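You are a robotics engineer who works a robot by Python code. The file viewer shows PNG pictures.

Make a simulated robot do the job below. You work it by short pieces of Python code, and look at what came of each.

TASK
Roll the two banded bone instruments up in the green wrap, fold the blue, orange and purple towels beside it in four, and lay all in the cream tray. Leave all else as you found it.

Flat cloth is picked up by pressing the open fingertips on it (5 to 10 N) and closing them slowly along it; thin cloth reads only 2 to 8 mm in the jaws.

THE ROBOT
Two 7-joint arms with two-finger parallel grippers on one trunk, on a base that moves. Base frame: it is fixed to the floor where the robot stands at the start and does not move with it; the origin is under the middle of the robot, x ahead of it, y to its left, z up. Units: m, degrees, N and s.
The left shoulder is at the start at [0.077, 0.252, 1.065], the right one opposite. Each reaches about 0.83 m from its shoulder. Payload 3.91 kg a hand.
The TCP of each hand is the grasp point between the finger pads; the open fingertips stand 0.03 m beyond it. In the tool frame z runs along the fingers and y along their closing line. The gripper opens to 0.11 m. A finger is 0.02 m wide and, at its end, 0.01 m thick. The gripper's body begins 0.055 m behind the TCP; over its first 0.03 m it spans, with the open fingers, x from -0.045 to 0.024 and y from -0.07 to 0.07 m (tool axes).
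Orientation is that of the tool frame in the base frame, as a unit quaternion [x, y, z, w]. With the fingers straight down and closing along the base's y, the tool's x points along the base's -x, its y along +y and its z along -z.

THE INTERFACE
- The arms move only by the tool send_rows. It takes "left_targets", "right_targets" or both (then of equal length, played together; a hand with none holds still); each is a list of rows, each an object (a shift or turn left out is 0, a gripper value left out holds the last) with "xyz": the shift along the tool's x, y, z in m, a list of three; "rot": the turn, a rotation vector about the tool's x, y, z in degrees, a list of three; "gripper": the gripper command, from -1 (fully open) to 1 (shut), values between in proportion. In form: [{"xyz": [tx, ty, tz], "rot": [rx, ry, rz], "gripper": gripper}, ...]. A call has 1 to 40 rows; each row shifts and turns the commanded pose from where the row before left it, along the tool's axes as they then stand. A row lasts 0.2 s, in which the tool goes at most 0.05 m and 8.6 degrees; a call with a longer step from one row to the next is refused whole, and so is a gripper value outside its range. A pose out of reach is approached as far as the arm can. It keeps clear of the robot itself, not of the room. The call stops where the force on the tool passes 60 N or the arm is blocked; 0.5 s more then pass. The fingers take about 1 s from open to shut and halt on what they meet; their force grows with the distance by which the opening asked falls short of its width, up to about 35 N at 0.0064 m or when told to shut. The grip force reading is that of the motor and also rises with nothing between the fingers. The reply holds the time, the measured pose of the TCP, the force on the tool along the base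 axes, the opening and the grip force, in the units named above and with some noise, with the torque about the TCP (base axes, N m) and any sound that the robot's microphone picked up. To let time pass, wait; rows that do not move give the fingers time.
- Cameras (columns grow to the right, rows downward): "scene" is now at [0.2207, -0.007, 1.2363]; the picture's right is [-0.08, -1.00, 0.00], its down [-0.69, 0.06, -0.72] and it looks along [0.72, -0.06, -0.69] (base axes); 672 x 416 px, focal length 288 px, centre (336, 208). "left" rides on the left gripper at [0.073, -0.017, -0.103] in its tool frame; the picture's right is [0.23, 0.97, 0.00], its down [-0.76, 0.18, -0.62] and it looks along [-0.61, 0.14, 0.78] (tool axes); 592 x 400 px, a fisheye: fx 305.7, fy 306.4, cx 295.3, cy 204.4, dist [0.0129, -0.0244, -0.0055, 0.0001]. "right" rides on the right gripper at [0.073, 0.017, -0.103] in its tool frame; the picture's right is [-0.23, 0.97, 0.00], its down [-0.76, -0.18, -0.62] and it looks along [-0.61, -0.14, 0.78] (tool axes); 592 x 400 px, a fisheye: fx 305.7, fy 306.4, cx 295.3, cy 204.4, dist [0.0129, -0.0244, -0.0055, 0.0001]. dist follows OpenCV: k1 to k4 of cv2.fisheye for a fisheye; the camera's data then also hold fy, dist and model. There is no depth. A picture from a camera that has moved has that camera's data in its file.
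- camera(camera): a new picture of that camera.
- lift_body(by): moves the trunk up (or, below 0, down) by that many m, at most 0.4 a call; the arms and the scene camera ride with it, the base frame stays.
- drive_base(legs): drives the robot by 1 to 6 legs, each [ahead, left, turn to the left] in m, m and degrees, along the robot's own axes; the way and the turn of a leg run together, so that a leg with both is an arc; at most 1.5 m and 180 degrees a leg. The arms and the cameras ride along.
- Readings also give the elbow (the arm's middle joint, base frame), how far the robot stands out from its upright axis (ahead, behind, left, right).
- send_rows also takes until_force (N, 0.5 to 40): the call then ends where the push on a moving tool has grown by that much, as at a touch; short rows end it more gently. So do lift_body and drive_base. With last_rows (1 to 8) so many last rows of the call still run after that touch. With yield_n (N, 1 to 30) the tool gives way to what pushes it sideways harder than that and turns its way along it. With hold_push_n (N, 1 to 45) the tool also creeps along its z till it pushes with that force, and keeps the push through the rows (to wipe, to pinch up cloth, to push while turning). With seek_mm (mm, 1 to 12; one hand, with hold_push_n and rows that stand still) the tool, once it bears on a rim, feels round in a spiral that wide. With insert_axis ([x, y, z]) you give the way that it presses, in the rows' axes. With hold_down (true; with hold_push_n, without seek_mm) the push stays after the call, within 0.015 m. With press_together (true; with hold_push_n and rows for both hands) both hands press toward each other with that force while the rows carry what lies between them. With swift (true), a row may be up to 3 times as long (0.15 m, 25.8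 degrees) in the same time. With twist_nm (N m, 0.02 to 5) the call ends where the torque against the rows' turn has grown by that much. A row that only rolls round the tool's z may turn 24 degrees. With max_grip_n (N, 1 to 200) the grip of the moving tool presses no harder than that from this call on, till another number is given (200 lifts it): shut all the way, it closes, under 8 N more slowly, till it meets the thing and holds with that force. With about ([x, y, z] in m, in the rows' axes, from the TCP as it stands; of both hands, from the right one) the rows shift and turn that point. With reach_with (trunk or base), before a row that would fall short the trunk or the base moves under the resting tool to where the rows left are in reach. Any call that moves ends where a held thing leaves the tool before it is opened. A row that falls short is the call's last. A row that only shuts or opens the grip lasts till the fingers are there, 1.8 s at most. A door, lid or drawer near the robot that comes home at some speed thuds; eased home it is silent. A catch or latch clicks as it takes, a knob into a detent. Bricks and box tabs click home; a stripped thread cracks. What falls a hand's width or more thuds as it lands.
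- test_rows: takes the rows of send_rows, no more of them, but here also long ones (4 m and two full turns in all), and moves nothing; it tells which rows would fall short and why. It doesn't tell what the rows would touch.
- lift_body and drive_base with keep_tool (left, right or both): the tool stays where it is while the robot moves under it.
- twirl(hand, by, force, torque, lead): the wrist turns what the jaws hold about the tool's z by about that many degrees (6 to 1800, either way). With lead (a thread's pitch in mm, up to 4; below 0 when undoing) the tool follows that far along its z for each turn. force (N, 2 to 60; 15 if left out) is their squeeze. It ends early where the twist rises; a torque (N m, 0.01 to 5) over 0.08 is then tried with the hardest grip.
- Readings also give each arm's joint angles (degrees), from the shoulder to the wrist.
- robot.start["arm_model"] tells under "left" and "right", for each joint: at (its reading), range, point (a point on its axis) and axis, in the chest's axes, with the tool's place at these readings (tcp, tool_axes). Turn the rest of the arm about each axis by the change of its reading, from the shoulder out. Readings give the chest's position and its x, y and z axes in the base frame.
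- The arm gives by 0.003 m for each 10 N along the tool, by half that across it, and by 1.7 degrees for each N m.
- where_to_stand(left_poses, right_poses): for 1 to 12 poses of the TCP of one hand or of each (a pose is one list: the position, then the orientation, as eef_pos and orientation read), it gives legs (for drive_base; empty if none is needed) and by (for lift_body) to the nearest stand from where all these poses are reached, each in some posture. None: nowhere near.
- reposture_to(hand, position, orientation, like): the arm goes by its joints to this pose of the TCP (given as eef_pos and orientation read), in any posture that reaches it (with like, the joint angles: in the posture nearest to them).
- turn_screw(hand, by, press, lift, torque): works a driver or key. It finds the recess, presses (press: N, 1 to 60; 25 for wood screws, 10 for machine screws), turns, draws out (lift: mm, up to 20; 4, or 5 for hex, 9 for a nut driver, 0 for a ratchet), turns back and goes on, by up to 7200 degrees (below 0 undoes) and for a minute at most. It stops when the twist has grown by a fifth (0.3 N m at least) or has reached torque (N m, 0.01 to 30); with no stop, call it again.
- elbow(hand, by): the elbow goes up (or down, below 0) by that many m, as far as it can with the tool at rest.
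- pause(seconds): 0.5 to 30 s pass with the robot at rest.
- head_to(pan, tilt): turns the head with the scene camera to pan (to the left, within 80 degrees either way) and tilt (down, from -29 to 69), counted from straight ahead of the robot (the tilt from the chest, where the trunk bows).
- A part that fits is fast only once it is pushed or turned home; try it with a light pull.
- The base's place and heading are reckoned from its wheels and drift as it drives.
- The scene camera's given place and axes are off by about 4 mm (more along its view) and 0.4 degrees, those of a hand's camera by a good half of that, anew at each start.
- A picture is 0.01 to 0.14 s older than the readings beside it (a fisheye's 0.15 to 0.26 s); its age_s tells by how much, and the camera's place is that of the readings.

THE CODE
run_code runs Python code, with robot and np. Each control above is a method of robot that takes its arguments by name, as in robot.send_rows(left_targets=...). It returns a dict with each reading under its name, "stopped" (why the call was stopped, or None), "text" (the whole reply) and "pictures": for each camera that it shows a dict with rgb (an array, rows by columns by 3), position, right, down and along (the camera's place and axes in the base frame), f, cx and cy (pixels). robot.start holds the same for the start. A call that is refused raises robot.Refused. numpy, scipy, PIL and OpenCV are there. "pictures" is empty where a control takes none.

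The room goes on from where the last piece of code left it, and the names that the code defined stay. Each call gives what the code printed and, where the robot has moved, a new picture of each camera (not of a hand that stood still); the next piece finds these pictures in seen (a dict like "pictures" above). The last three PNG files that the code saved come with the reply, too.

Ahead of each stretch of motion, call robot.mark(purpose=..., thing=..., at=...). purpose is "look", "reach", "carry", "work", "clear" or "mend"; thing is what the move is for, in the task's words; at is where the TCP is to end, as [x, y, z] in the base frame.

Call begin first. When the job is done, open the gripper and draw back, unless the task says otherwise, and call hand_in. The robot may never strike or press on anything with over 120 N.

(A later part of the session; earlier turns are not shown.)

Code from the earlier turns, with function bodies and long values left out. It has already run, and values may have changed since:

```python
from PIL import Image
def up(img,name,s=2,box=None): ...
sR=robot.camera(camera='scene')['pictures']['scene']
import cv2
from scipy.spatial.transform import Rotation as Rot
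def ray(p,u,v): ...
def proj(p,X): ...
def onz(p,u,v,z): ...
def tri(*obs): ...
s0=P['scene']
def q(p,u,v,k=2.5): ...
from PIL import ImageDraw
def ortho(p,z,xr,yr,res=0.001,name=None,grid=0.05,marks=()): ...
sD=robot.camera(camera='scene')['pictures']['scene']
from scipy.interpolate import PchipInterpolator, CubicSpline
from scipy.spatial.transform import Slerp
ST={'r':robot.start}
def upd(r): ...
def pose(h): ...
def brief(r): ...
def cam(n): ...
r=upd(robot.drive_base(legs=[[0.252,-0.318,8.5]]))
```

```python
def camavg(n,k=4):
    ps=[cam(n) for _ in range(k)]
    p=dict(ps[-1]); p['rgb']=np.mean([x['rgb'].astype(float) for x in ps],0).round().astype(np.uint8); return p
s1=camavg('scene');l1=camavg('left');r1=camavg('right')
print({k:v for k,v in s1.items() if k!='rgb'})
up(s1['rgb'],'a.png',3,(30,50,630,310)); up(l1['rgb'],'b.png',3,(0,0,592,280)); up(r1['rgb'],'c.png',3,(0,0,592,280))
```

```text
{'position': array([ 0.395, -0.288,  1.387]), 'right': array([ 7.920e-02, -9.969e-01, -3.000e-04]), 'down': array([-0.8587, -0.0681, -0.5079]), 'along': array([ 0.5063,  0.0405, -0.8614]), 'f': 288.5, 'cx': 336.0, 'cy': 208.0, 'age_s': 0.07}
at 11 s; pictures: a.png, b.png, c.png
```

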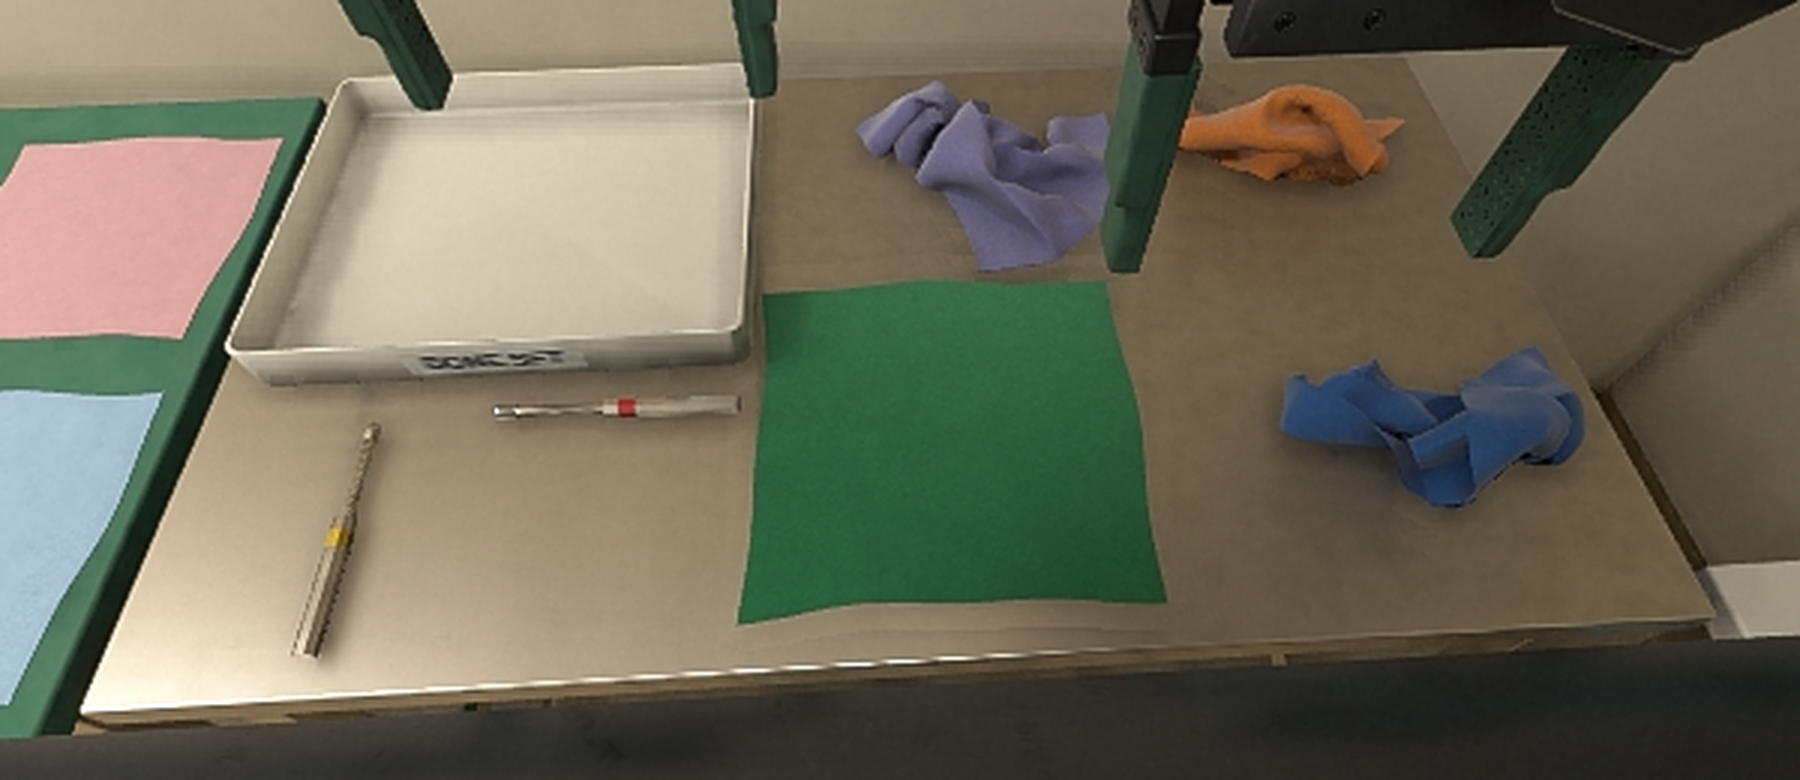

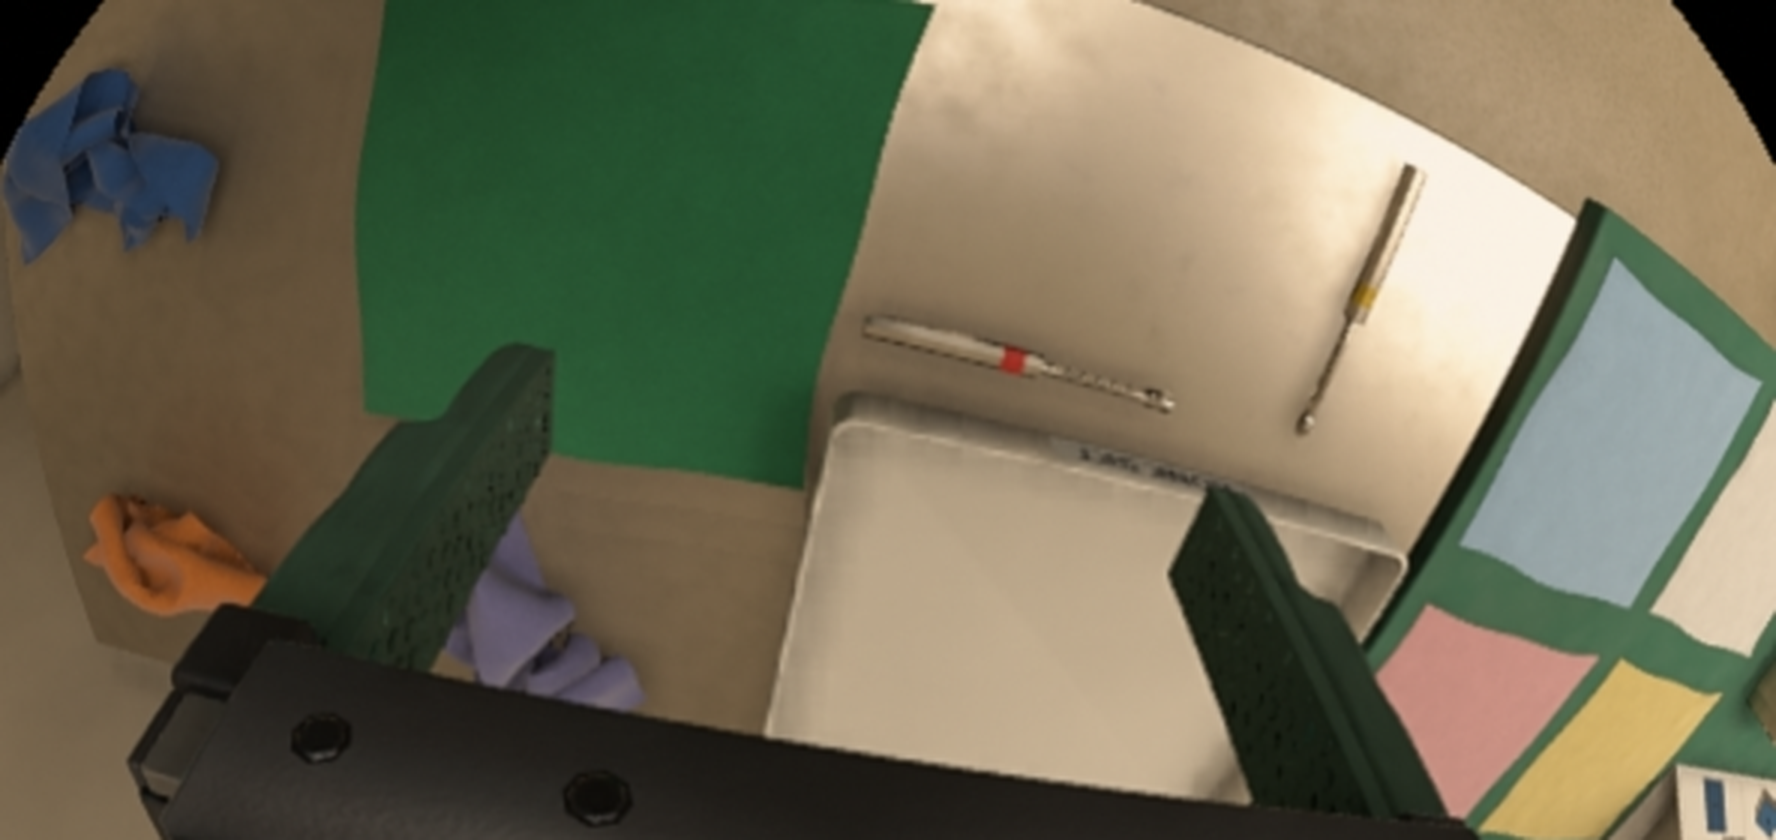

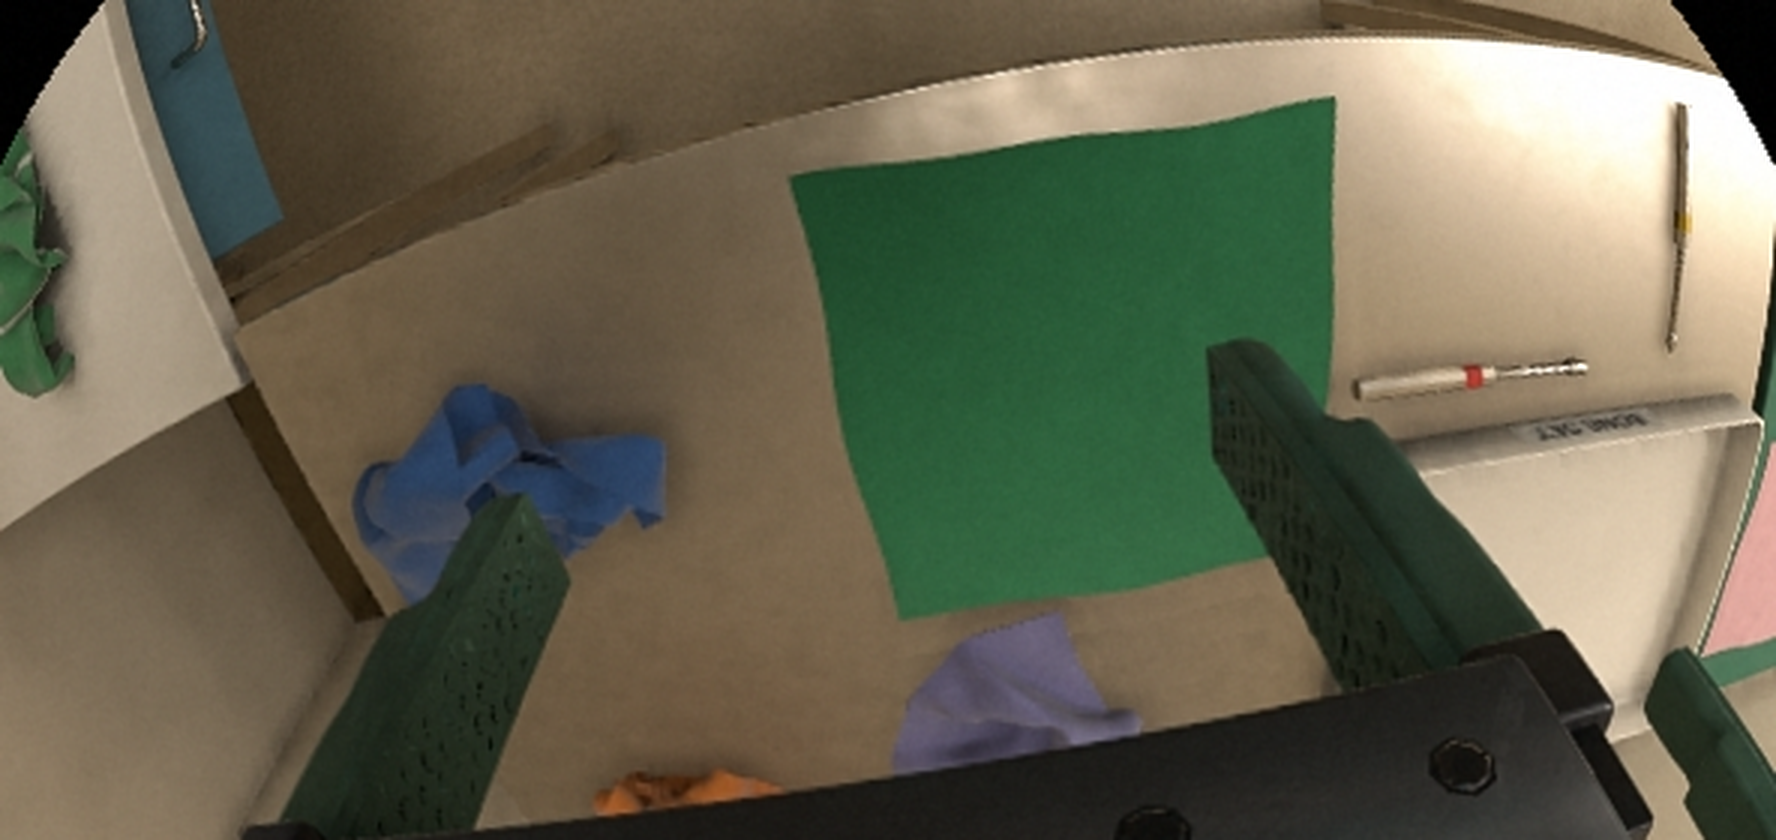

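```python
def Q(p,u,v,k=3,o=(0,0)): return (p,u/k-0.5+o[0],v/k-0.5+o[1])
S=lambda u,v:Q(s1,u,v,3,(30,50)); Lq=lambda u,v:Q(l1,u,v); Rq=lambda u,v:Q(r1,u,v)
for off in (0,0.5):
  f=lambda *o: tri(*[(p,u+off,v+off) for p,u,v in o])
  print('NL',f(S(738,624),Lq(935,5),Rq(1336,97)))
  print('NR',f(S(1167,602),Rq(790,177)))
  print('FL',f(S(762,295),Lq(804,490)))
  print('FR',f(S(1106,282),Lq(364,411),Rq(900,620)))
  print('red',f(S(627,407),Lq(1013,360),Rq(1473,376)))
  print('yel',f(S(338,537),Lq(1364,297),Rq(1684,222)))
  print('purple corner',f(S(980,272),Rq(1061,612)))
  print('table FR',f(S(1714,617),Rq(235,328)))
```

```text
NL (array([ 0.6001, -0.1539,  0.8179]), [0.0083, 0.0047, 0.006])
NR (array([ 0.6519, -0.4596,  0.7816]), [0.0081, 0.0081])
FL (array([ 0.8783, -0.1243,  0.8484]), [0.0064, 0.0064])
FR (array([ 0.9338, -0.4212,  0.8281]), [0.014, 0.0046, 0.0104])
red (array([ 0.7735, -0.0331,  0.8193]), [0.0091, 0.0059, 0.0051])
yel (array([0.6437, 0.1526, 0.8152]), [0.0071, 0.005, 0.0043])
purple corner (array([ 1.0382, -0.3012,  0.7152]), [0.0026, 0.0026])
table FR (array([ 0.6487, -0.8098,  0.8464]), [0.0109, 0.0109])
NL (array([ 0.6005, -0.1531,  0.8159]), [0.007, 0.0045, 0.0055])
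NR (array([ 0.6532, -0.4607,  0.7773]), [0.0068, 0.0068])
FL (array([ 0.8853, -0.1224,  0.8383]), [0.006, 0.006])
FR (array([ 0.9371, -0.4219,  0.8244]), [0.0128, 0.0045, 0.0096])
red (array([ 0.7744, -0.032 ,  0.8178]), [0.0076, 0.0054, 0.0049])
yel (array([0.644 , 0.1539, 0.8143]), [0.0054, 0.0044, 0.0041])
purple corner (array([ 1.0339, -0.3018,  0.7199]), [0.0007, 0.0007])
table FR (array([ 0.6528, -0.8204,  0.8348]), [0.0103, 0.0103])
at 11 s; pictures: none, as the robot has not moved
```

```python
pts={'NL':[S(738,624),Lq(935,5),Rq(1336,97)],'NR':[S(1167,602),None,Rq(790,177)],'FL':[S(762,295),Lq(804,490),None],'FR':[S(1106,282),Lq(364,411),Rq(900,620)],
'red':[S(627,407),Lq(1013,360),Rq(1473,376)],'yel':[S(338,537),Lq(1364,297),Rq(1684,222)],'purp':[S(980,272),None,Rq(1061,612)],'tabFR':[S(1714,617),None,Rq(235,328)]}
for k_,v in pts.items():
    print(k_,[None if o is None else onz(o[0],o[1]+.5,o[2]+.5,0.815)[:2].round(3).tolist() for o in v])
print('s0', [onz(s0,u/2.5,v/2.5,0.815)[:2].round(3).tolist() for u,v in[(975,555),(1133,327),(815,428),(601,535),(1040,330)]])
print(l1['position'],r1['position'])
ortho(s1,0.815,(0.45,1.3),(-0.9,0.35),0.0008,'a.png',0.1);
```

```text
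NL [[0.6, -0.146], [0.597, -0.156], [0.604, -0.157]]
NR [[0.641, -0.445], None, [0.642, -0.462]]
FL [[0.901, -0.111], [0.903, -0.125], None]
FR [[0.94, -0.411], [0.942, -0.431], [0.951, -0.431]]
red [[0.775, -0.023], [0.773, -0.036], [0.78, -0.032]]
yel [[0.644, 0.16], [0.641, 0.149], [0.647, 0.151]]
purp [[0.944, -0.3], None, [0.955, -0.317]]
tabFR [[0.66, -0.825], None, [0.658, -0.852]]
s0 [[0.606, -0.148], [0.949, -0.411], [0.786, -0.03], [0.655, 0.154], [0.952, -0.301]]
[ 0.6027 -0.1791  1.3235] [ 0.5456 -0.3973  1.312 ]
at 11 s; pictures: a.png
```

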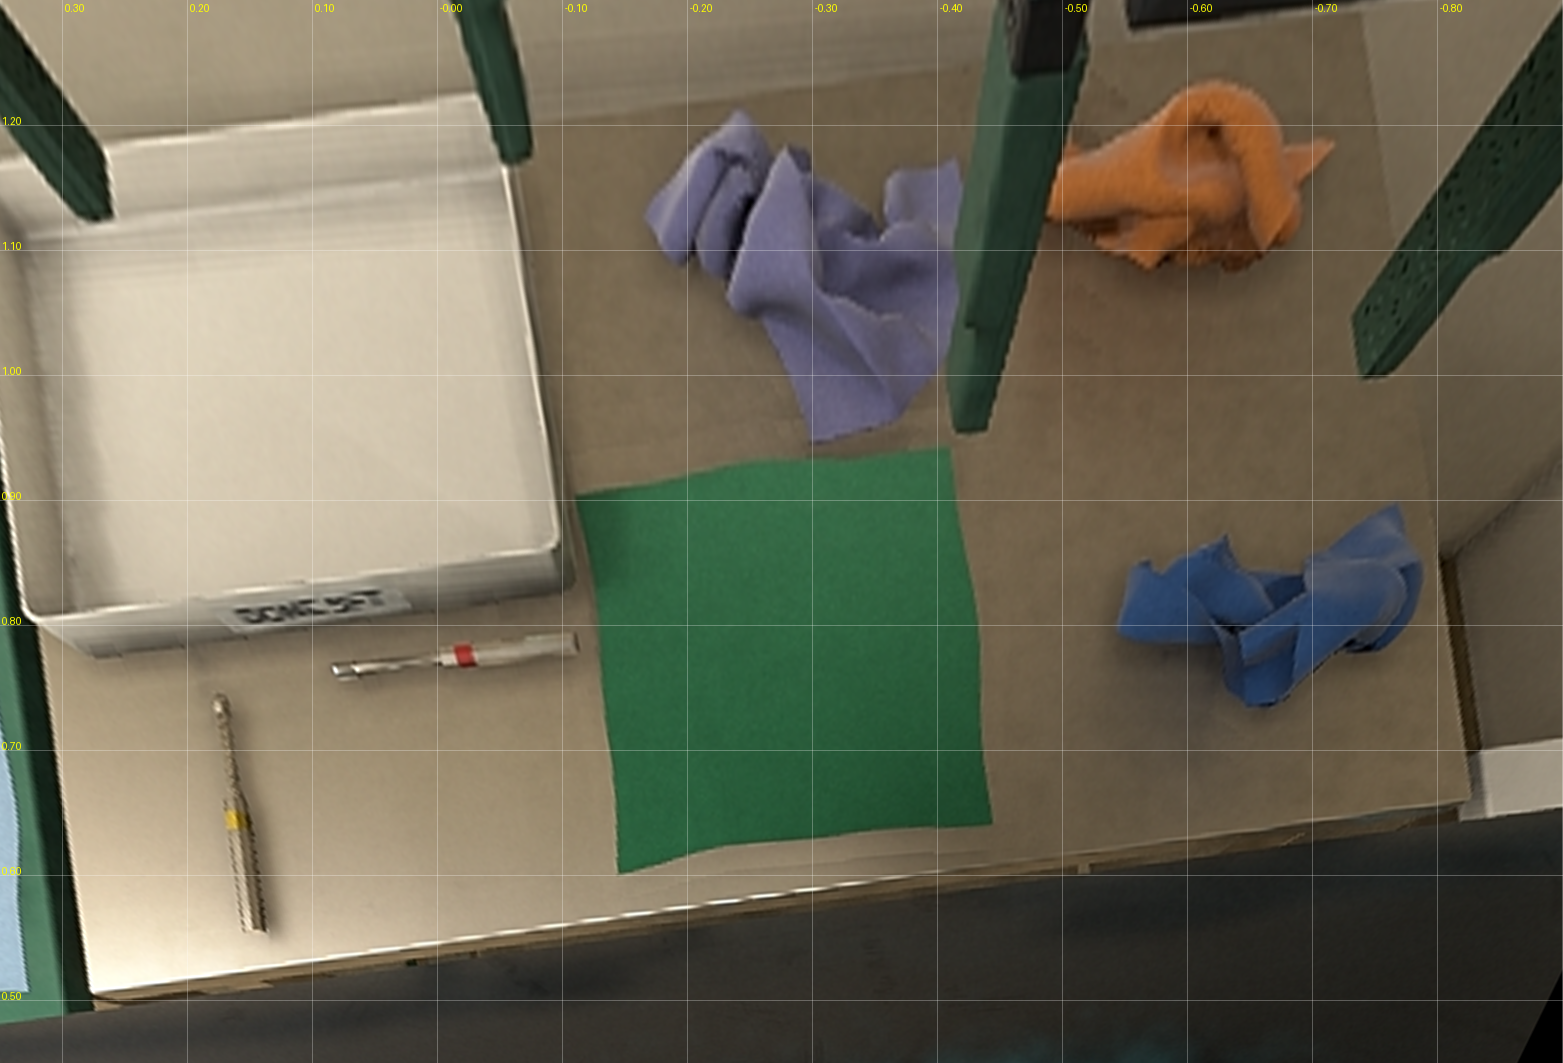

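```python
from scipy.optimize import least_squares
YAW=8.1; O=np.array([0.2667,-0.2994,0]); RW=Rot.from_euler('z',YAW,degrees=True)
def W2B(p): return RW.apply(np.array(p,float))+O
def B2W(p): return RW.inv().apply(np.array(p,float)-O)
R0=Rot.from_matrix(np.array([[-1,0,0],[0,1,0],[0,0,-1]]))
def ori(yaw=0,fwd=0,side=0):
    # yaw about vertical; fwd>0: fingers point away from robot; side>0: fingers point to the left (work frame)
    return Rot.from_euler('x',side,degrees=True)*Rot.from_euler('y',-fwd,degrees=True)*Rot.from_euler('z',yaw,degrees=True)*R0
def wpose(h):
    p,R=pose(h); return B2W(p),RW.inv()*R
def wcam(p):
    p=dict(p); p['position']=B2W(p['position'])
    for k in('right','down','along'): p[k]=RW.inv().apply(p[k])
    return p
AM=robot.start['arm_model']
def fk(h,q):
    m=AM[h]; R=np.eye(3); t=np.zeros(3); pts=[]
    for i in range(7):
        a=np.array(m['axis'][i]);a=a/np.linalg.norm(a);c=np.array(m['point'][i])
        Ri=Rot.from_rotvec(a*np.radians(q[i]-m['at'][i])).as_matrix()
        pts.append(R@c+t)
        t=R@(c-Ri@c)+t; R=R@Ri
    return R@np.array(m['tcp'])+t, R@np.array(m['tool_axes']).T, pts
def chest(z=None):
    r=ST['r']
    if z is None:
        return B2W(r['chest position']), (RW.inv()*Rot.from_matrix(np.array(r['chest axes']).T)).as_matrix()
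    f=(z-1.0755)/(1.2288-1.0755)
    return np.array([0.0605+f*(0.0152-0.0605),0,z]), Rot.from_euler('y',32.1+f*(15.8-32.1),degrees=True).as_matrix()
def ik(h,p,R,q0=None,z=None,ch=None):
    c,C=ch or chest(z); rg=np.array(AM[h]['range'])
    q0=np.clip(np.array(ST['r'][h+'_joint angles'] if q0 is None else q0,float),rg[:,0]+2.1,rg[:,1]-2.1)
    def f(q):
        pp,RR,_=fk(h,q)
        return np.r_[(C@pp+c-p)*1000,Rot.from_matrix((C@RR)@R.as_matrix().T).as_rotvec()*200,(q-q0)*0.002]
    s=least_squares(f,q0,bounds=(rg[:,0]+2,rg[:,1]-2),max_nfev=60)
    return s.x.round(0),round(float(np.linalg.norm(s.fun[:6])),1),(C@fk(h,s.x)[2][3]+c).round(2)
for h in('left','right'):
    c,C=chest(); pp,RR,_=fk(h,ST['r'][h+'_joint angles']); print(C@pp+c,wpose(h)[0])
w_s1,w_l1,w_r1=wcam(s1),wcam(l1),wcam(r1)
for nm,o in [('redH',[Lq(866,326),Rq(1356,390)]),('redT',[Lq(1173,404),Rq(1588,366)]),('yelH',[Lq(1417,168),Rq(1682,104)]),('yelT',[Lq(1302,436),Rq(1672,352)]),
  ('redband',[Lq(1013,360),Rq(1473,376)]),('yelband',[Lq(1364,297),Rq(1684,222)]),('NL',[Lq(935,5),Rq(1336,97)]),('FR',[Lq(364,411),Rq(900,620)])]:
    X,e=tri(*[(p,u+.5,v+.5) for p,u,v in o]); print(nm,B2W(X).round(3),e,[B2W(onz(p,u+.5,v+.5,0.822)).round(3) for p,u,v in o])
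print('rim corner L',B2W(tri(Lq(1402,562),Rq(1760,422))[0]),B2W(tri(Lq(1402,562),S(229,347))[0]),'rim R',B2W(tri(Lq(838,427),S(740,328))[0]))
for z in(1.2288,1.15,1.0755):
    print('z',z)
    for a,fw in[(0.38,0),(0.44,30),(0.46,-45),(0.5,-45),(0.55,-30),(0.6,0),(0.65,0),(0.65,30),(0.8,45)]:
        print('  ',a,fw,ik('left',np.array([a,0.02,0.85]),ori(-90,fw),z=z),ik('right',np.array([a,-0.12,0.85]),ori(90,fw),z=z))
```

```text
[0.42326117 0.08628255 1.22007701] [0.42349749 0.08639054 1.2201    ]
[ 0.33482971 -0.15511487  1.20927664] [ 0.33547648 -0.15521755  1.2098    ]
redH [0.537 0.098 0.821] [0.0028, 0.0028] [array([0.534, 0.099, 0.822]), array([0.54 , 0.097, 0.822])]
redT [0.539 0.288 0.828] [0.0033, 0.0033] [array([0.538, 0.292, 0.822]), array([0.545, 0.293, 0.822])]
yelH [0.347 0.389 0.817] [0.0041, 0.0041] [array([0.343, 0.388, 0.822]), array([0.349, 0.381, 0.822])]
yelT [0.537 0.384 0.824] [0.0035, 0.0035] [array([0.534, 0.387, 0.822]), array([0.541, 0.386, 0.822])]
redband [0.537 0.185 0.826] [0.0028, 0.0028] [array([0.536, 0.187, 0.822]), array([0.542, 0.188, 0.822])]
yelband [0.435 0.385 0.823] [0.0028, 0.0028] [array([0.433, 0.387, 0.822]), array([0.438, 0.385, 0.822])]
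NL [0.351 0.094 0.818] [0.0035, 0.0035] [array([0.348, 0.095, 0.822]), array([0.353, 0.09 , 0.822])]
FR [ 0.649 -0.224  0.822] [0.0037, 0.0037] [array([ 0.645, -0.221,  0.822]), array([ 0.654, -0.225,  0.822])]
rim corner L [0.59034757 0.48798763 0.8531    ] [0.58727552 0.49408128 0.8574    ] rim R [0.57065465 0.09766843 0.877     ]
z 1.2288
   0.38 0 (array([ 85.,  17., -99., 101.,  68., -80.,  -2.]), 0.0, array([0.34, 0.32, 1.11])) (array([ 121.,   12., -145.,  113.,  -99.,   37., -170.]), 9.3, array([ 0.36, -0.3 ,  1.29]))
   0.44 30 (array([  87.,   16., -107.,  104.,   36.,  -79.,   12.]), 0.0, array([0.34, 0.31, 1.11])) (array([  98.,   29., -121.,  115., -145.,   68., -162.]), 0.0, array([ 0.33, -0.39,  1.17]))
   0.46 -45 (array([  83.,  -16.,  -91.,   11.,  101., -108.,  -62.]), 6.4, array([0.32, 0.13, 1.1 ])) (array([  76.,   23.,  -77.,   87.,  -90.,  102., -170.]), 158.4, array([ 0.31, -0.35,  1.07]))
   0.5 -45 (array([  85.,  -15.,  -91.,   11.,  101., -105.,  -63.]), 32.2, array([0.33, 0.14, 1.11])) (array([  81.,   22.,  -82.,   83.,  -90.,   96., -170.]), 176.3, array([ 0.33, -0.35,  1.09]))
   0.55 -30 (array([ 87., -15., -91.,  11.,  96., -94., -64.]), 31.2, array([0.33, 0.14, 1.12])) (array([ 118.,    9., -145.,   93.,  -91.,   34., -170.]), 162.5, array([ 0.36, -0.29,  1.27]))
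   0.6 0 (array([ 88.,  -9., -93.,  25.,  82., -75., -54.]), 0.0, array([0.34, 0.17, 1.13])) (array([ 115.,    8., -145.,   84., -106.,   32., -170.]), 92.3, array([ 0.37, -0.28,  1.25]))
   0.65 0 (array([ 88., -15., -86.,  11.,  78., -69., -63.]), 29.7, array([0.33, 0.14, 1.13])) (array([ 112.,    7., -145.,   76., -108.,   30., -170.]), 111.9, array([ 0.37, -0.28,  1.24]))
   0.65 30 (array([ 84.,   1., -91.,  49.,  47., -58., -29.]), 0.0, array([0.34, 0.23, 1.1 ])) (array([ 110.,    6., -145.,   70., -119.,   30., -170.]), 22.1, array([ 0.37, -0.27,  1.22]))
   0.8 45 (array([ 83., -13., -85.,  11.,  40., -27., -41.]), 65.3, array([0.33, 0.15, 1.1 ])) (array([  93.,   -3., -145.,   28., -129.,   16., -170.]), 55.8, array([ 0.35, -0.22,  1.12]))
z 1.15
   0.38 0 (array([100.,  18., -93., 111.,  75., -88.,   4.]), 0.0, array([0.37, 0.33, 1.06])) (array([ 144.,   11., -145.,  124.,  -90.,   36., -170.]), 11.0, array([ 0.35, -0.3 ,  1.29]))
   0.44 30 (array([ 97.,  18., -97., 116.,  41., -92.,  10.]), 0.0, array([0.37, 0.33, 1.04])) (array([ 115.,   32., -116.,  127., -137.,   76., -163.]), 0.0, array([ 0.35, -0.41,  1.13]))
   0.46 -45 (array([  96.,    1.,  -85.,   50.,  107., -111.,  -37.]), 0.0, array([0.37, 0.23, 1.04])) (array([  83.,   23.,  -65.,   91.,  -81.,  113., -170.]), 125.6, array([ 0.33, -0.36,  0.99]))
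   0.5 -45 (array([ 102.,  -14., -108.,   16.,  124., -113.,  -58.]), 0.0, array([0.36, 0.15, 1.06])) (array([  85.,   22.,  -64.,   85.,  -83.,  113., -170.]), 144.8, array([ 0.34, -0.35,  1.  ]))
   0.55 -30 (array([ 102.,  -16.,  -86.,   11.,   94., -106.,  -62.]), 1.6, array([0.36, 0.13, 1.08])) (array([ 108.,   24.,  -98.,   93.,  -90.,   84., -170.]), 155.3, array([ 0.37, -0.36,  1.1 ]))
   0.6 0 (array([103.,   3., -89.,  53.,  81., -84., -39.]), 0.0, array([0.38, 0.24, 1.08])) (array([ 135.,   10., -145.,   95.,  -99.,   35., -170.]), 90.8, array([ 0.37, -0.29,  1.24]))
   0.65 0 (array([104., -16., -88.,  11.,  83., -81., -63.]), 1.6, array([0.36, 0.13, 1.09])) (array([ 133.,    9., -145.,   88., -102.,   33., -170.]), 109.2, array([ 0.38, -0.29,  1.22]))
   0.65 30 (array([ 99.,   8., -88.,  68.,  49., -70., -23.]), 0.0, array([0.38, 0.27, 1.05])) (array([ 131.,    8., -145.,   85., -114.,   33., -170.]), 19.5, array([ 0.38, -0.28,  1.22]))
   0.8 45 (array([ 96., -15., -59.,  11.,  24., -37., -50.]), 24.3, array([0.36, 0.14, 1.06])) (array([ 115.,    1., -145.,   47., -125.,   22., -170.]), 37.0, array([ 0.39, -0.24,  1.12]))
z 1.0755
   0.38 0 (array([111.,  18., -84., 118.,  82., -98.,   9.]), 0.0, array([0.4 , 0.33, 1.  ])) (array([ 142.,   31., -116.,  131.,  -90.,   68., -170.]), 16.5, array([ 0.36, -0.4 ,  1.15]))
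   0.44 30 (array([119.,  17., -97., 123.,  55., -94.,  17.]), 0.0, array([0.4 , 0.32, 1.05])) (array([ 136.,   32., -115.,  135., -124.,   77., -161.]), 0.0, array([ 0.37, -0.41,  1.12]))
   0.46 -45 (array([ 108.,    7.,  -81.,   65.,  115., -113.,  -24.]), 0.0, array([0.4 , 0.26, 0.99])) (array([  98.,   26.,  -65.,   95.,  -70.,  113., -170.]), 97.8, array([ 0.37, -0.37,  0.95]))
   0.5 -45 (array([ 115.,    1.,  -92.,   48.,  121., -113.,  -37.]), 0.0, array([0.41, 0.23, 1.02])) (array([  99.,   24.,  -65.,   89.,  -71.,  113., -170.]), 117.8, array([ 0.37, -0.36,  0.95]))
   0.55 -30 (array([ 112.,   -1.,  -77.,   44.,   96., -113.,  -41.]), 0.0, array([0.41, 0.21, 1.01])) (array([ 103.,   22.,  -66.,   90.,  -86.,  113., -170.]), 134.8, array([ 0.38, -0.35,  0.97]))
   0.6 0 (array([116.,   7., -84.,  65.,  83., -92., -32.]), 0.0, array([0.41, 0.26, 1.03])) (array([ 155.,   11., -145.,  104.,  -93.,   36., -170.]), 95.3, array([ 0.37, -0.3 ,  1.22]))
   0.65 0 (array([118.,  -2., -86.,  43.,  84., -90., -46.]), 0.0, array([0.41, 0.21, 1.04])) (array([ 152.,   10., -145.,   97.,  -96.,   35., -170.]), 112.3, array([ 0.38, -0.29,  1.21]))
   0.65 30 (array([110.,  11., -82.,  79.,  50., -81., -23.]), 0.0, array([0.4 , 0.29, 1.  ])) (array([ 151.,   10., -145.,   95., -108.,   35., -170.]), 23.1, array([ 0.38, -0.29,  1.2 ]))
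   0.8 45 (array([114.,  -9., -89.,  26.,  52., -49., -41.]), 0.0, array([0.4 , 0.17, 1.02])) (array([ 136.,    4., -145.,   62., -121.,   27., -170.]), 32.8, array([ 0.41, -0.26,  1.12]))
at 11 s; pictures: none, as the robot has not moved
```

```python
ZT=0.815
def G(w): return float(np.clip(1-2*w/0.11,-1,1))
GR={'left':0.11,'right':0.11}
def ease(N,ein=True,eout=True):
    w=np.ones(N)
    ri=[0.35,0.75] if ein else []; ro=[0.25,0.55,0.85] if eout else []
    for i,x in enumerate(ri):
        if i<N: w[i]=min(w[i],x)
    for i,x in enumerate(ro):
        if i<N: w[N-1-i]=min(w[N-1-i],x)
    return np.r_[0,np.cumsum(w)/w.sum()]
def plan(L=None,R=None,v=0.04,w=7.0,sync=True,nmin=1,ein=True,eout=True,start=None):
    H={}
    for h,wp in(('left',L),('right',R)):
        if wp is None: continue
        p0,Rr=(start or {}).get(h) or wpose(h); ps=[np.array(p0,float)];Rs=[Rr];gs=[GR[h]]
        for x in wp:
            ps.append(ps[-1] if x[0] is None else np.array(x[0],float)); Rs.append(Rs[-1] if len(x)<2 or x[1] is None else x[1]); gs.append(gs[-1] if len(x)<3 or x[2] is None else x[2])
        c=np.array([max(np.linalg.norm(ps[i+1]-ps[i])/v,np.degrees((Rs[i].inv()*Rs[i+1]).magnitude())/w,abs(gs[i+1]-gs[i])/0.03,1e-3) for i in range(len(wp))])
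        H[h]=[np.array(ps),Rs,np.array(gs),c]
    if sync and len(H)==2 and len(H['left'][3])==len(H['right'][3]):
        c=np.maximum(H['left'][3],H['right'][3]); H['left'][3]=c;H['right'][3]=c
    N=max(nmin,int(np.ceil(max(x[3].sum() for x in H.values())+0.9*ein+1.3*eout)))
    while True:
        out={};ok=True;s=ease(N,ein,eout)
        for h,(ps,Rs,gs,c) in H.items():
            kn=np.r_[0,np.cumsum(c)/c.sum()]; kn[-1]=1; ss=np.clip(s,0,1)
            Pp=PchipInterpolator(kn,ps)(ss); gg=np.interp(ss,kn,gs)
            mid=Rs[len(Rs)//2]
            rv=np.array([(mid.inv()*x).as_rotvec() for x in Rs])
            if np.max(np.linalg.norm(rv,axis=1))<2.2: RR=mid*Rot.from_rotvec(PchipInterpolator(kn,rv)(ss))
            else: RR=Slerp(kn,Rot.concatenate(Rs))(ss)
            rows=[]
            for i in range(N):
                t=RR[i].inv().apply(Pp[i+1]-Pp[i]); ro=np.degrees((RR[i].inv()*RR[i+1]).as_rotvec())
                if np.linalg.norm(t)>0.0495 or np.linalg.norm(ro)>8.5: ok=False
                row={'xyz':t.round(5).tolist(),'rot':ro.round(3).tolist()}
                if np.ptp(gs)>1e-6: row['gripper']=round(G(gg[i+1]),4)
                rows.append(row)
            out[h+'_targets']=rows
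        if ok: return out,{h:H[h][2][-1] for h in H}
        N+=1
def wb(r=None):
    r=r or ST['r']; s=f"t={r['clock']} stop={r['stopped']}"
    for h in('left','right'):
        p,Rr=wpose(h); M=Rr.as_matrix()
        s+=f"\n {h}: p={p.round(4).tolist()} z={M[:,2].round(2).tolist()} y={M[:,1].round(2).tolist()} F={r[h+'_ft_force']} open={r[h+'_opening']} ff={r[h+'_finger_force']} q={np.round(r[h+'_joint angles']).astype(int).tolist()}"
    extra=[l for l in r['text'].split('\n') if not l.startswith(('left_','right_','clock','trunk travel','robot x','stands out','chest','head pan'))]
    print(s+('\n '+' | '.join(extra) if extra else ''))
PK=('v','w','sync','nmin','ein','eout','start')
def test(L=None,R=None,**kw):
    rows,_=plan(L,R,**{k:kw[k] for k in kw if k in PK})
    r=robot.test_rows(**rows); print(len(list(rows.values())[0]),'rows:',r['text'][:700])
def go(L=None,R=None,quiet=False,**kw):
    rows,g=plan(L,R,**{k:kw[k] for k in kw if k in PK}); ex={k:kw[k] for k in kw if k not in PK}
    n=len(list(rows.values())[0])
    for i in range(0,n,40):
        r=upd(robot.send_rows(**{k:x[i:i+40] for k,x in rows.items()},**ex))
        if r['stopped']: break
    GR.update(g)
    if not quiet: wb()
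    return r
def mark(pu,th,p): robot.mark(purpose=pu,thing=th,at=W2B(p).round(3).tolist())
def wc(n,k=3): return wcam(camavg(n,k))
mark('reach','yellow-banded bone instrument',[0.42,0.386,0.90])
r=upd(robot.lift_body(by=-0.125)); print(r['chest position'],r['chest axes'],r['head pan, tilt']); wb()
test(L=[([0.42,0.33,1.0],ori(0),0.06),([0.42,0.386,0.905],ori(0),0.04)])
```

```text
[0.3241, -0.2934, 1.0987] [[0.853, 0.1174, -0.5085], [-0.1363, 0.9907, 0.0], [0.5038, 0.0693, 0.8611]] [-3.3, 59.5]
t=13.2 stop=None
 left: p=[0.4235, 0.0871, 1.096] z=[-0.0, -0.01, -1.0] y=[0.01, 1.0, -0.01] F=[0.1, 0.0, 0.2] open=0.1099 ff=0.1 q=[128, 24, -64, 106, 107, -115, 88]
 right: p=[0.3347, -0.1549, 1.0861] z=[0.01, -0.01, -1.0] y=[0.01, 1.0, -0.01] F=[0.2, -0.2, -0.2] open=0.1099 ff=0.0 q=[127, 35, -57, 128, -62, 115, -79]
12 rows: every row is in reach
at 13 s; pictures: scene, right, left
```

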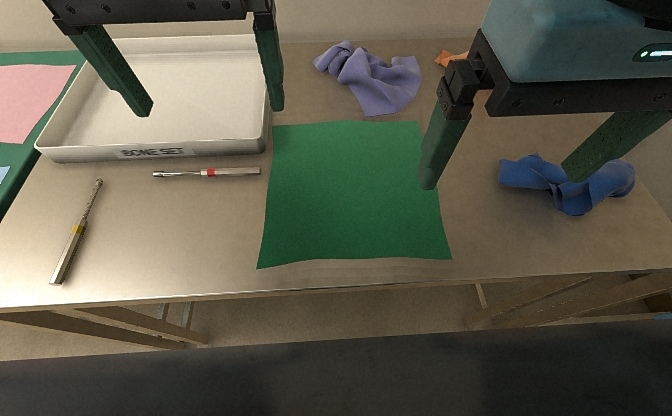

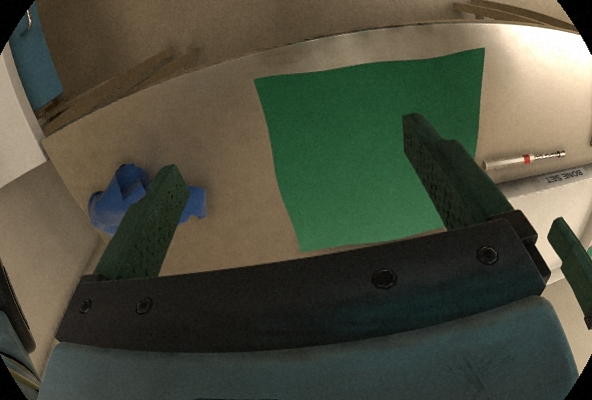

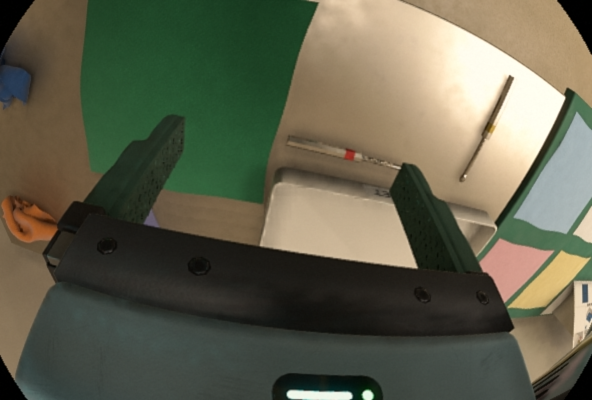

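```python
w_s2,w_l2,w_r2=wc('scene'),wc('left'),wc('right')
go(L=[([0.42,0.33,1.0],ori(0),0.06),([0.42,0.386,0.895],ori(0),0.04)])
w_l3=wc('left')
def drawpts(p,pts,name,s=3,box=None,lines=()):
    im=Image.fromarray(p['rgb']); o=np.array(box[:2]) if box else np.zeros(2)
    if box: im=im.crop(box)
    im=im.resize((int(im.width*s),int(im.height*s)),Image.LANCZOS); d=ImageDraw.Draw(im)
    for i,X in enumerate(pts):
        u,v=(proj(p,X)[0]-o)*s; d.ellipse([u-4,v-4,u+4,v+4],outline=(255,0,0)); d.text((u+6,v-6),str(i),fill=(255,255,0))
    for A,B in lines:
        uv=(proj(p,np.linspace(A,B,12))-o)*s; d.line([tuple(x) for x in uv],fill=(0,255,255))
    im.save(name)
drawpts(w_l3,[[0.345,0.386,0.822],[0.42,0.386,0.822],[0.435,0.386,0.822],[0.537,0.386,0.822]],'a.png',2.5)
```

```text
t=16.2 stop=None
 left: p=[0.4192, 0.3863, 0.8944] z=[-0.0, 0.0, -1.0] y=[-0.0, 1.0, 0.0] F=[0.2, 0.0, 0.1] open=0.0389 ff=0.0 q=[120, 79, -90, 121, 90, -90, 42]
 right: p=[0.3351, -0.1552, 1.0849] z=[0.01, -0.01, -1.0] y=[0.01, 1.0, -0.01] F=[-0.2, 0.0, 0.0] open=0.1099 ff=0.0 q=[127, 35, -57, 128, -62, 115, -79]
 left joints allow a turn about the tool's z of: [210.0, -130.0]
at 16 s; pictures: scene, left, a.png
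```

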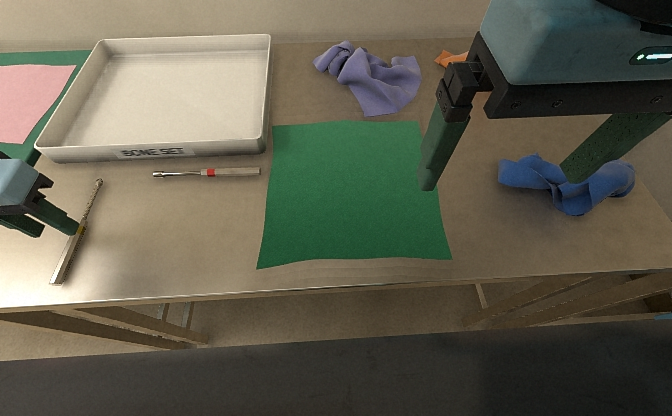

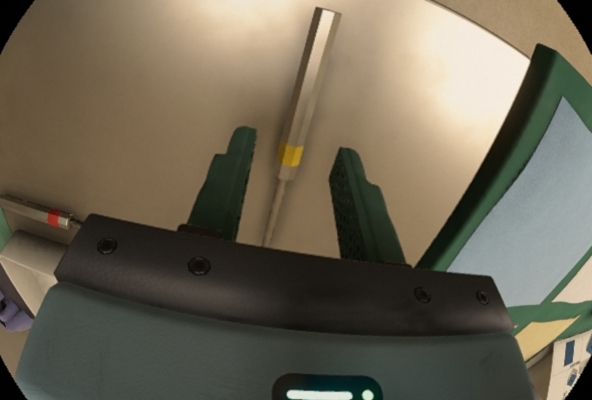

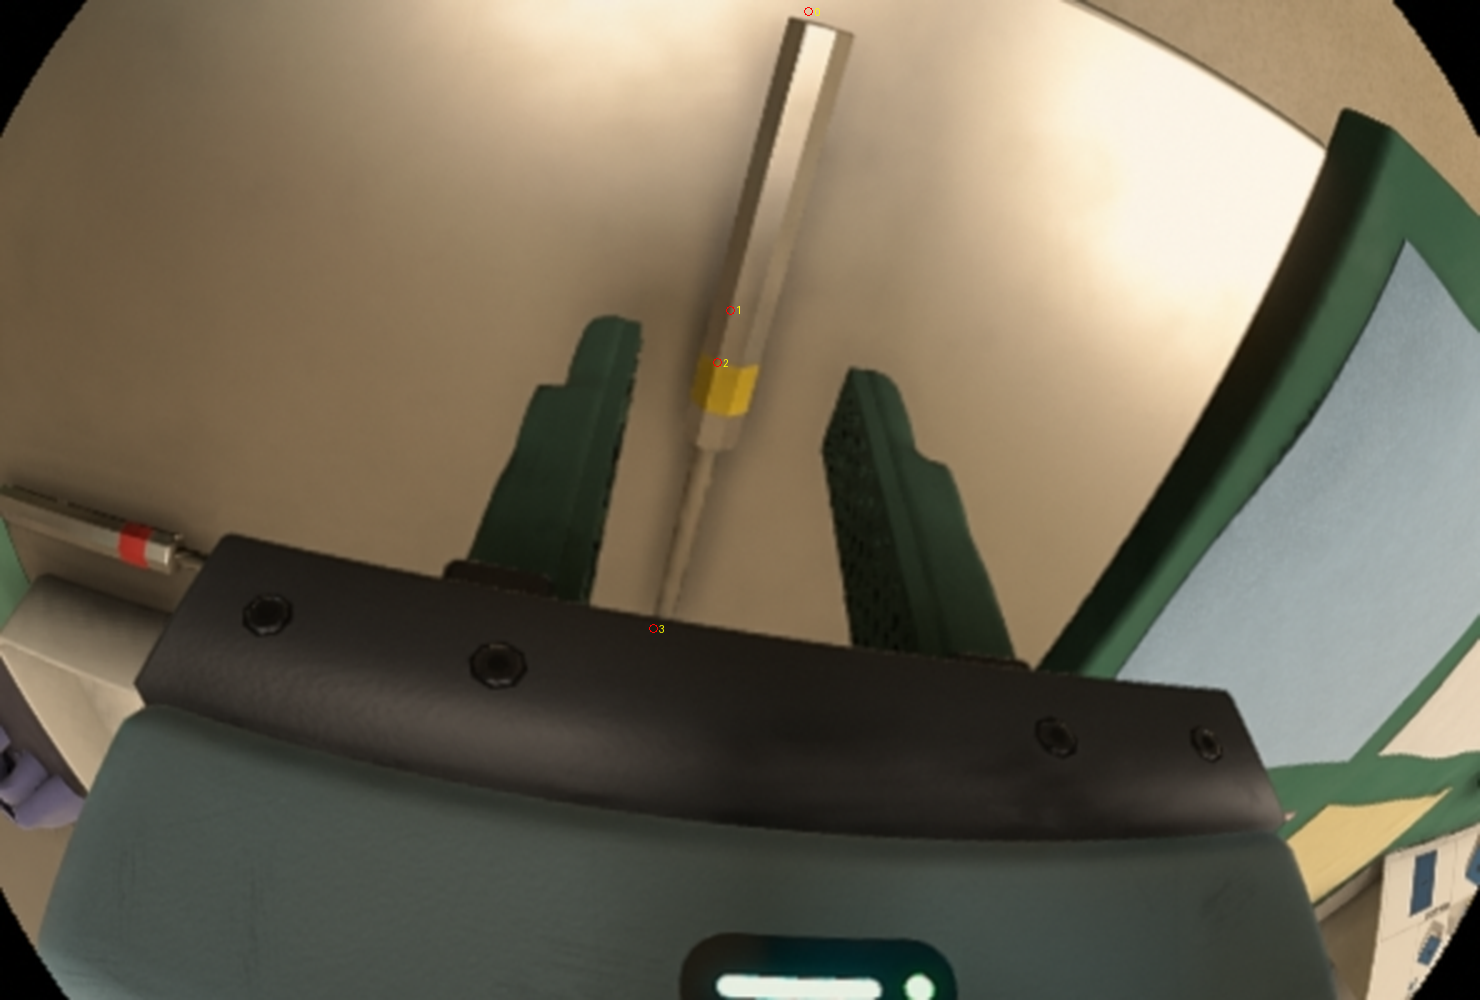

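```python
print(onz(w_l3,820/2.5,26/2.5,0.824),onz(w_l3,725/2.5,388/2.5,0.826))
mark('reach','yellow-banded bone instrument',[0.422,0.389,0.846])
go(L=[([0.422,0.389,0.862],ori(0))],v=0.025,quiet=True)
r=go(L=[([0.422,0.389,0.830],ori(0))],v=0.004,until_force=3,ein=False,eout=False)
```

```text
[0.34749829 0.38894976 0.824     ] [0.43968713 0.38918071 0.826     ]
t=18.7 stop=stopped in row 5 (left hand): the force on the tool changed by as much as was asked; the commanded pose now lies on the row's line, as far along as the tool got
 left: p=[0.4223, 0.389, 0.853] z=[-0.0, 0.0, -1.0] y=[-0.0, 1.0, 0.0] F=[0.1, 0.2, 0.4] open=0.0389 ff=0.1 q=[119, 78, -96, 119, 86, -83, 42]
 right: p=[0.335, -0.1552, 1.0848] z=[0.01, -0.01, -1.0] y=[0.01, 1.0, -0.01] F=[-0.5, -0.3, -0.2] open=0.1099 ff=0.0 q=[127, 35, -57, 128, -62, 115, -79]
 left joints allow a turn about the tool's z of: [210.0, -130.0] | stopped in row 5 (left hand): the force on the tool changed by as much as was asked; the commanded pose now lies on the row's line, as far along as the tool got
at 19 s; pictures: scene, left
```

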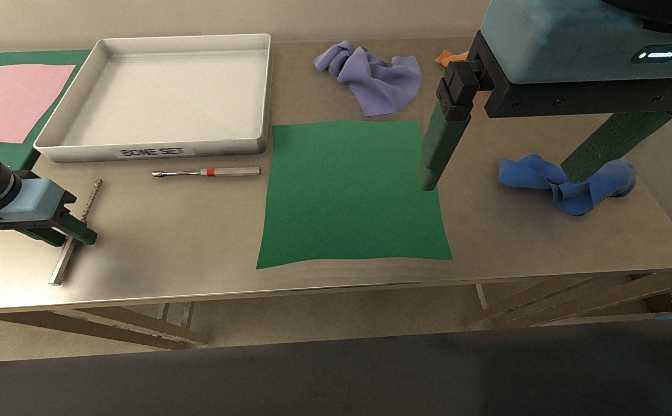

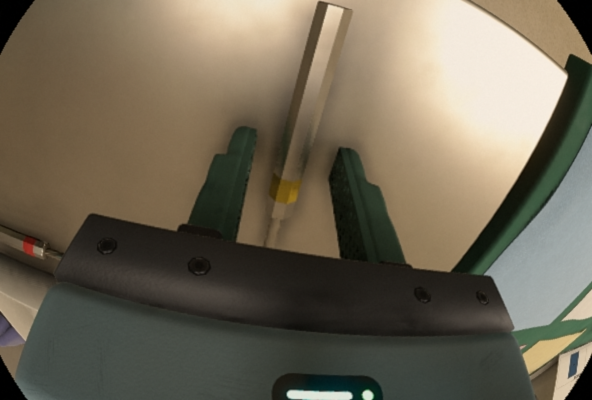

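```python
ZT=0.822
w_l4=wc('left'); print(tri((w_l3,725/2.5,388/2.5),(w_l4,285.5,190)))
def grip(L=None,R=None,n=1,**kw):
    a={}
    for h,w_ in(('left',L),('right',R)):
        if w_ is not None:
            a[h+'_targets']=[{'gripper':G(GR[h]+(w_-GR[h])*(i+1)/n)} for i in range(n)]; GR[h]=w_
    r=upd(robot.send_rows(**a,**kw)); wb(); return r
grip(L=0.0,max_grip_n=25)
def wortho(p,name,z=None,ar=(0.28,1.0),lr=(-0.65,0.55),res=0.0008,grid=0.05,marks=()):
    return ortho(p,ZT+0.001 if z is None else z,ar,lr,res,name,grid,marks)
wortho(w_l2,'a.png',ar=(0.3,0.75),lr=(-0.3,0.5),res=0.0006);wortho(w_r2,'b.png',ar=(0.3,0.75),lr=(-0.3,0.5),res=0.0006);wortho(w_s2,'c.png',ar=(0.3,0.75),lr=(-0.3,0.5),res=0.0006);
```

```text
(array([0.4354, 0.3883, 0.8338]), [0.0, 0.0])
t=20.0 stop=None
 left: p=[0.4222, 0.389, 0.853] z=[-0.0, 0.0, -1.0] y=[-0.0, 1.0, 0.0] F=[0.0, 0.2, 0.1] open=0.0142 ff=19.5 q=[119, 78, -96, 119, 86, -83, 42]
 right: p=[0.3351, -0.1552, 1.0849] z=[0.01, -0.01, -1.0] y=[0.01, 1.0, -0.01] F=[-0.1, -0.4, -0.3] open=0.1099 ff=0.1 q=[127, 35, -57, 128, -62, 115, -79]
 left joints allow a turn about the tool's z of: [210.0, -130.0]
at 20 s; pictures: scene, left, a.png, b.png, c.png
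```

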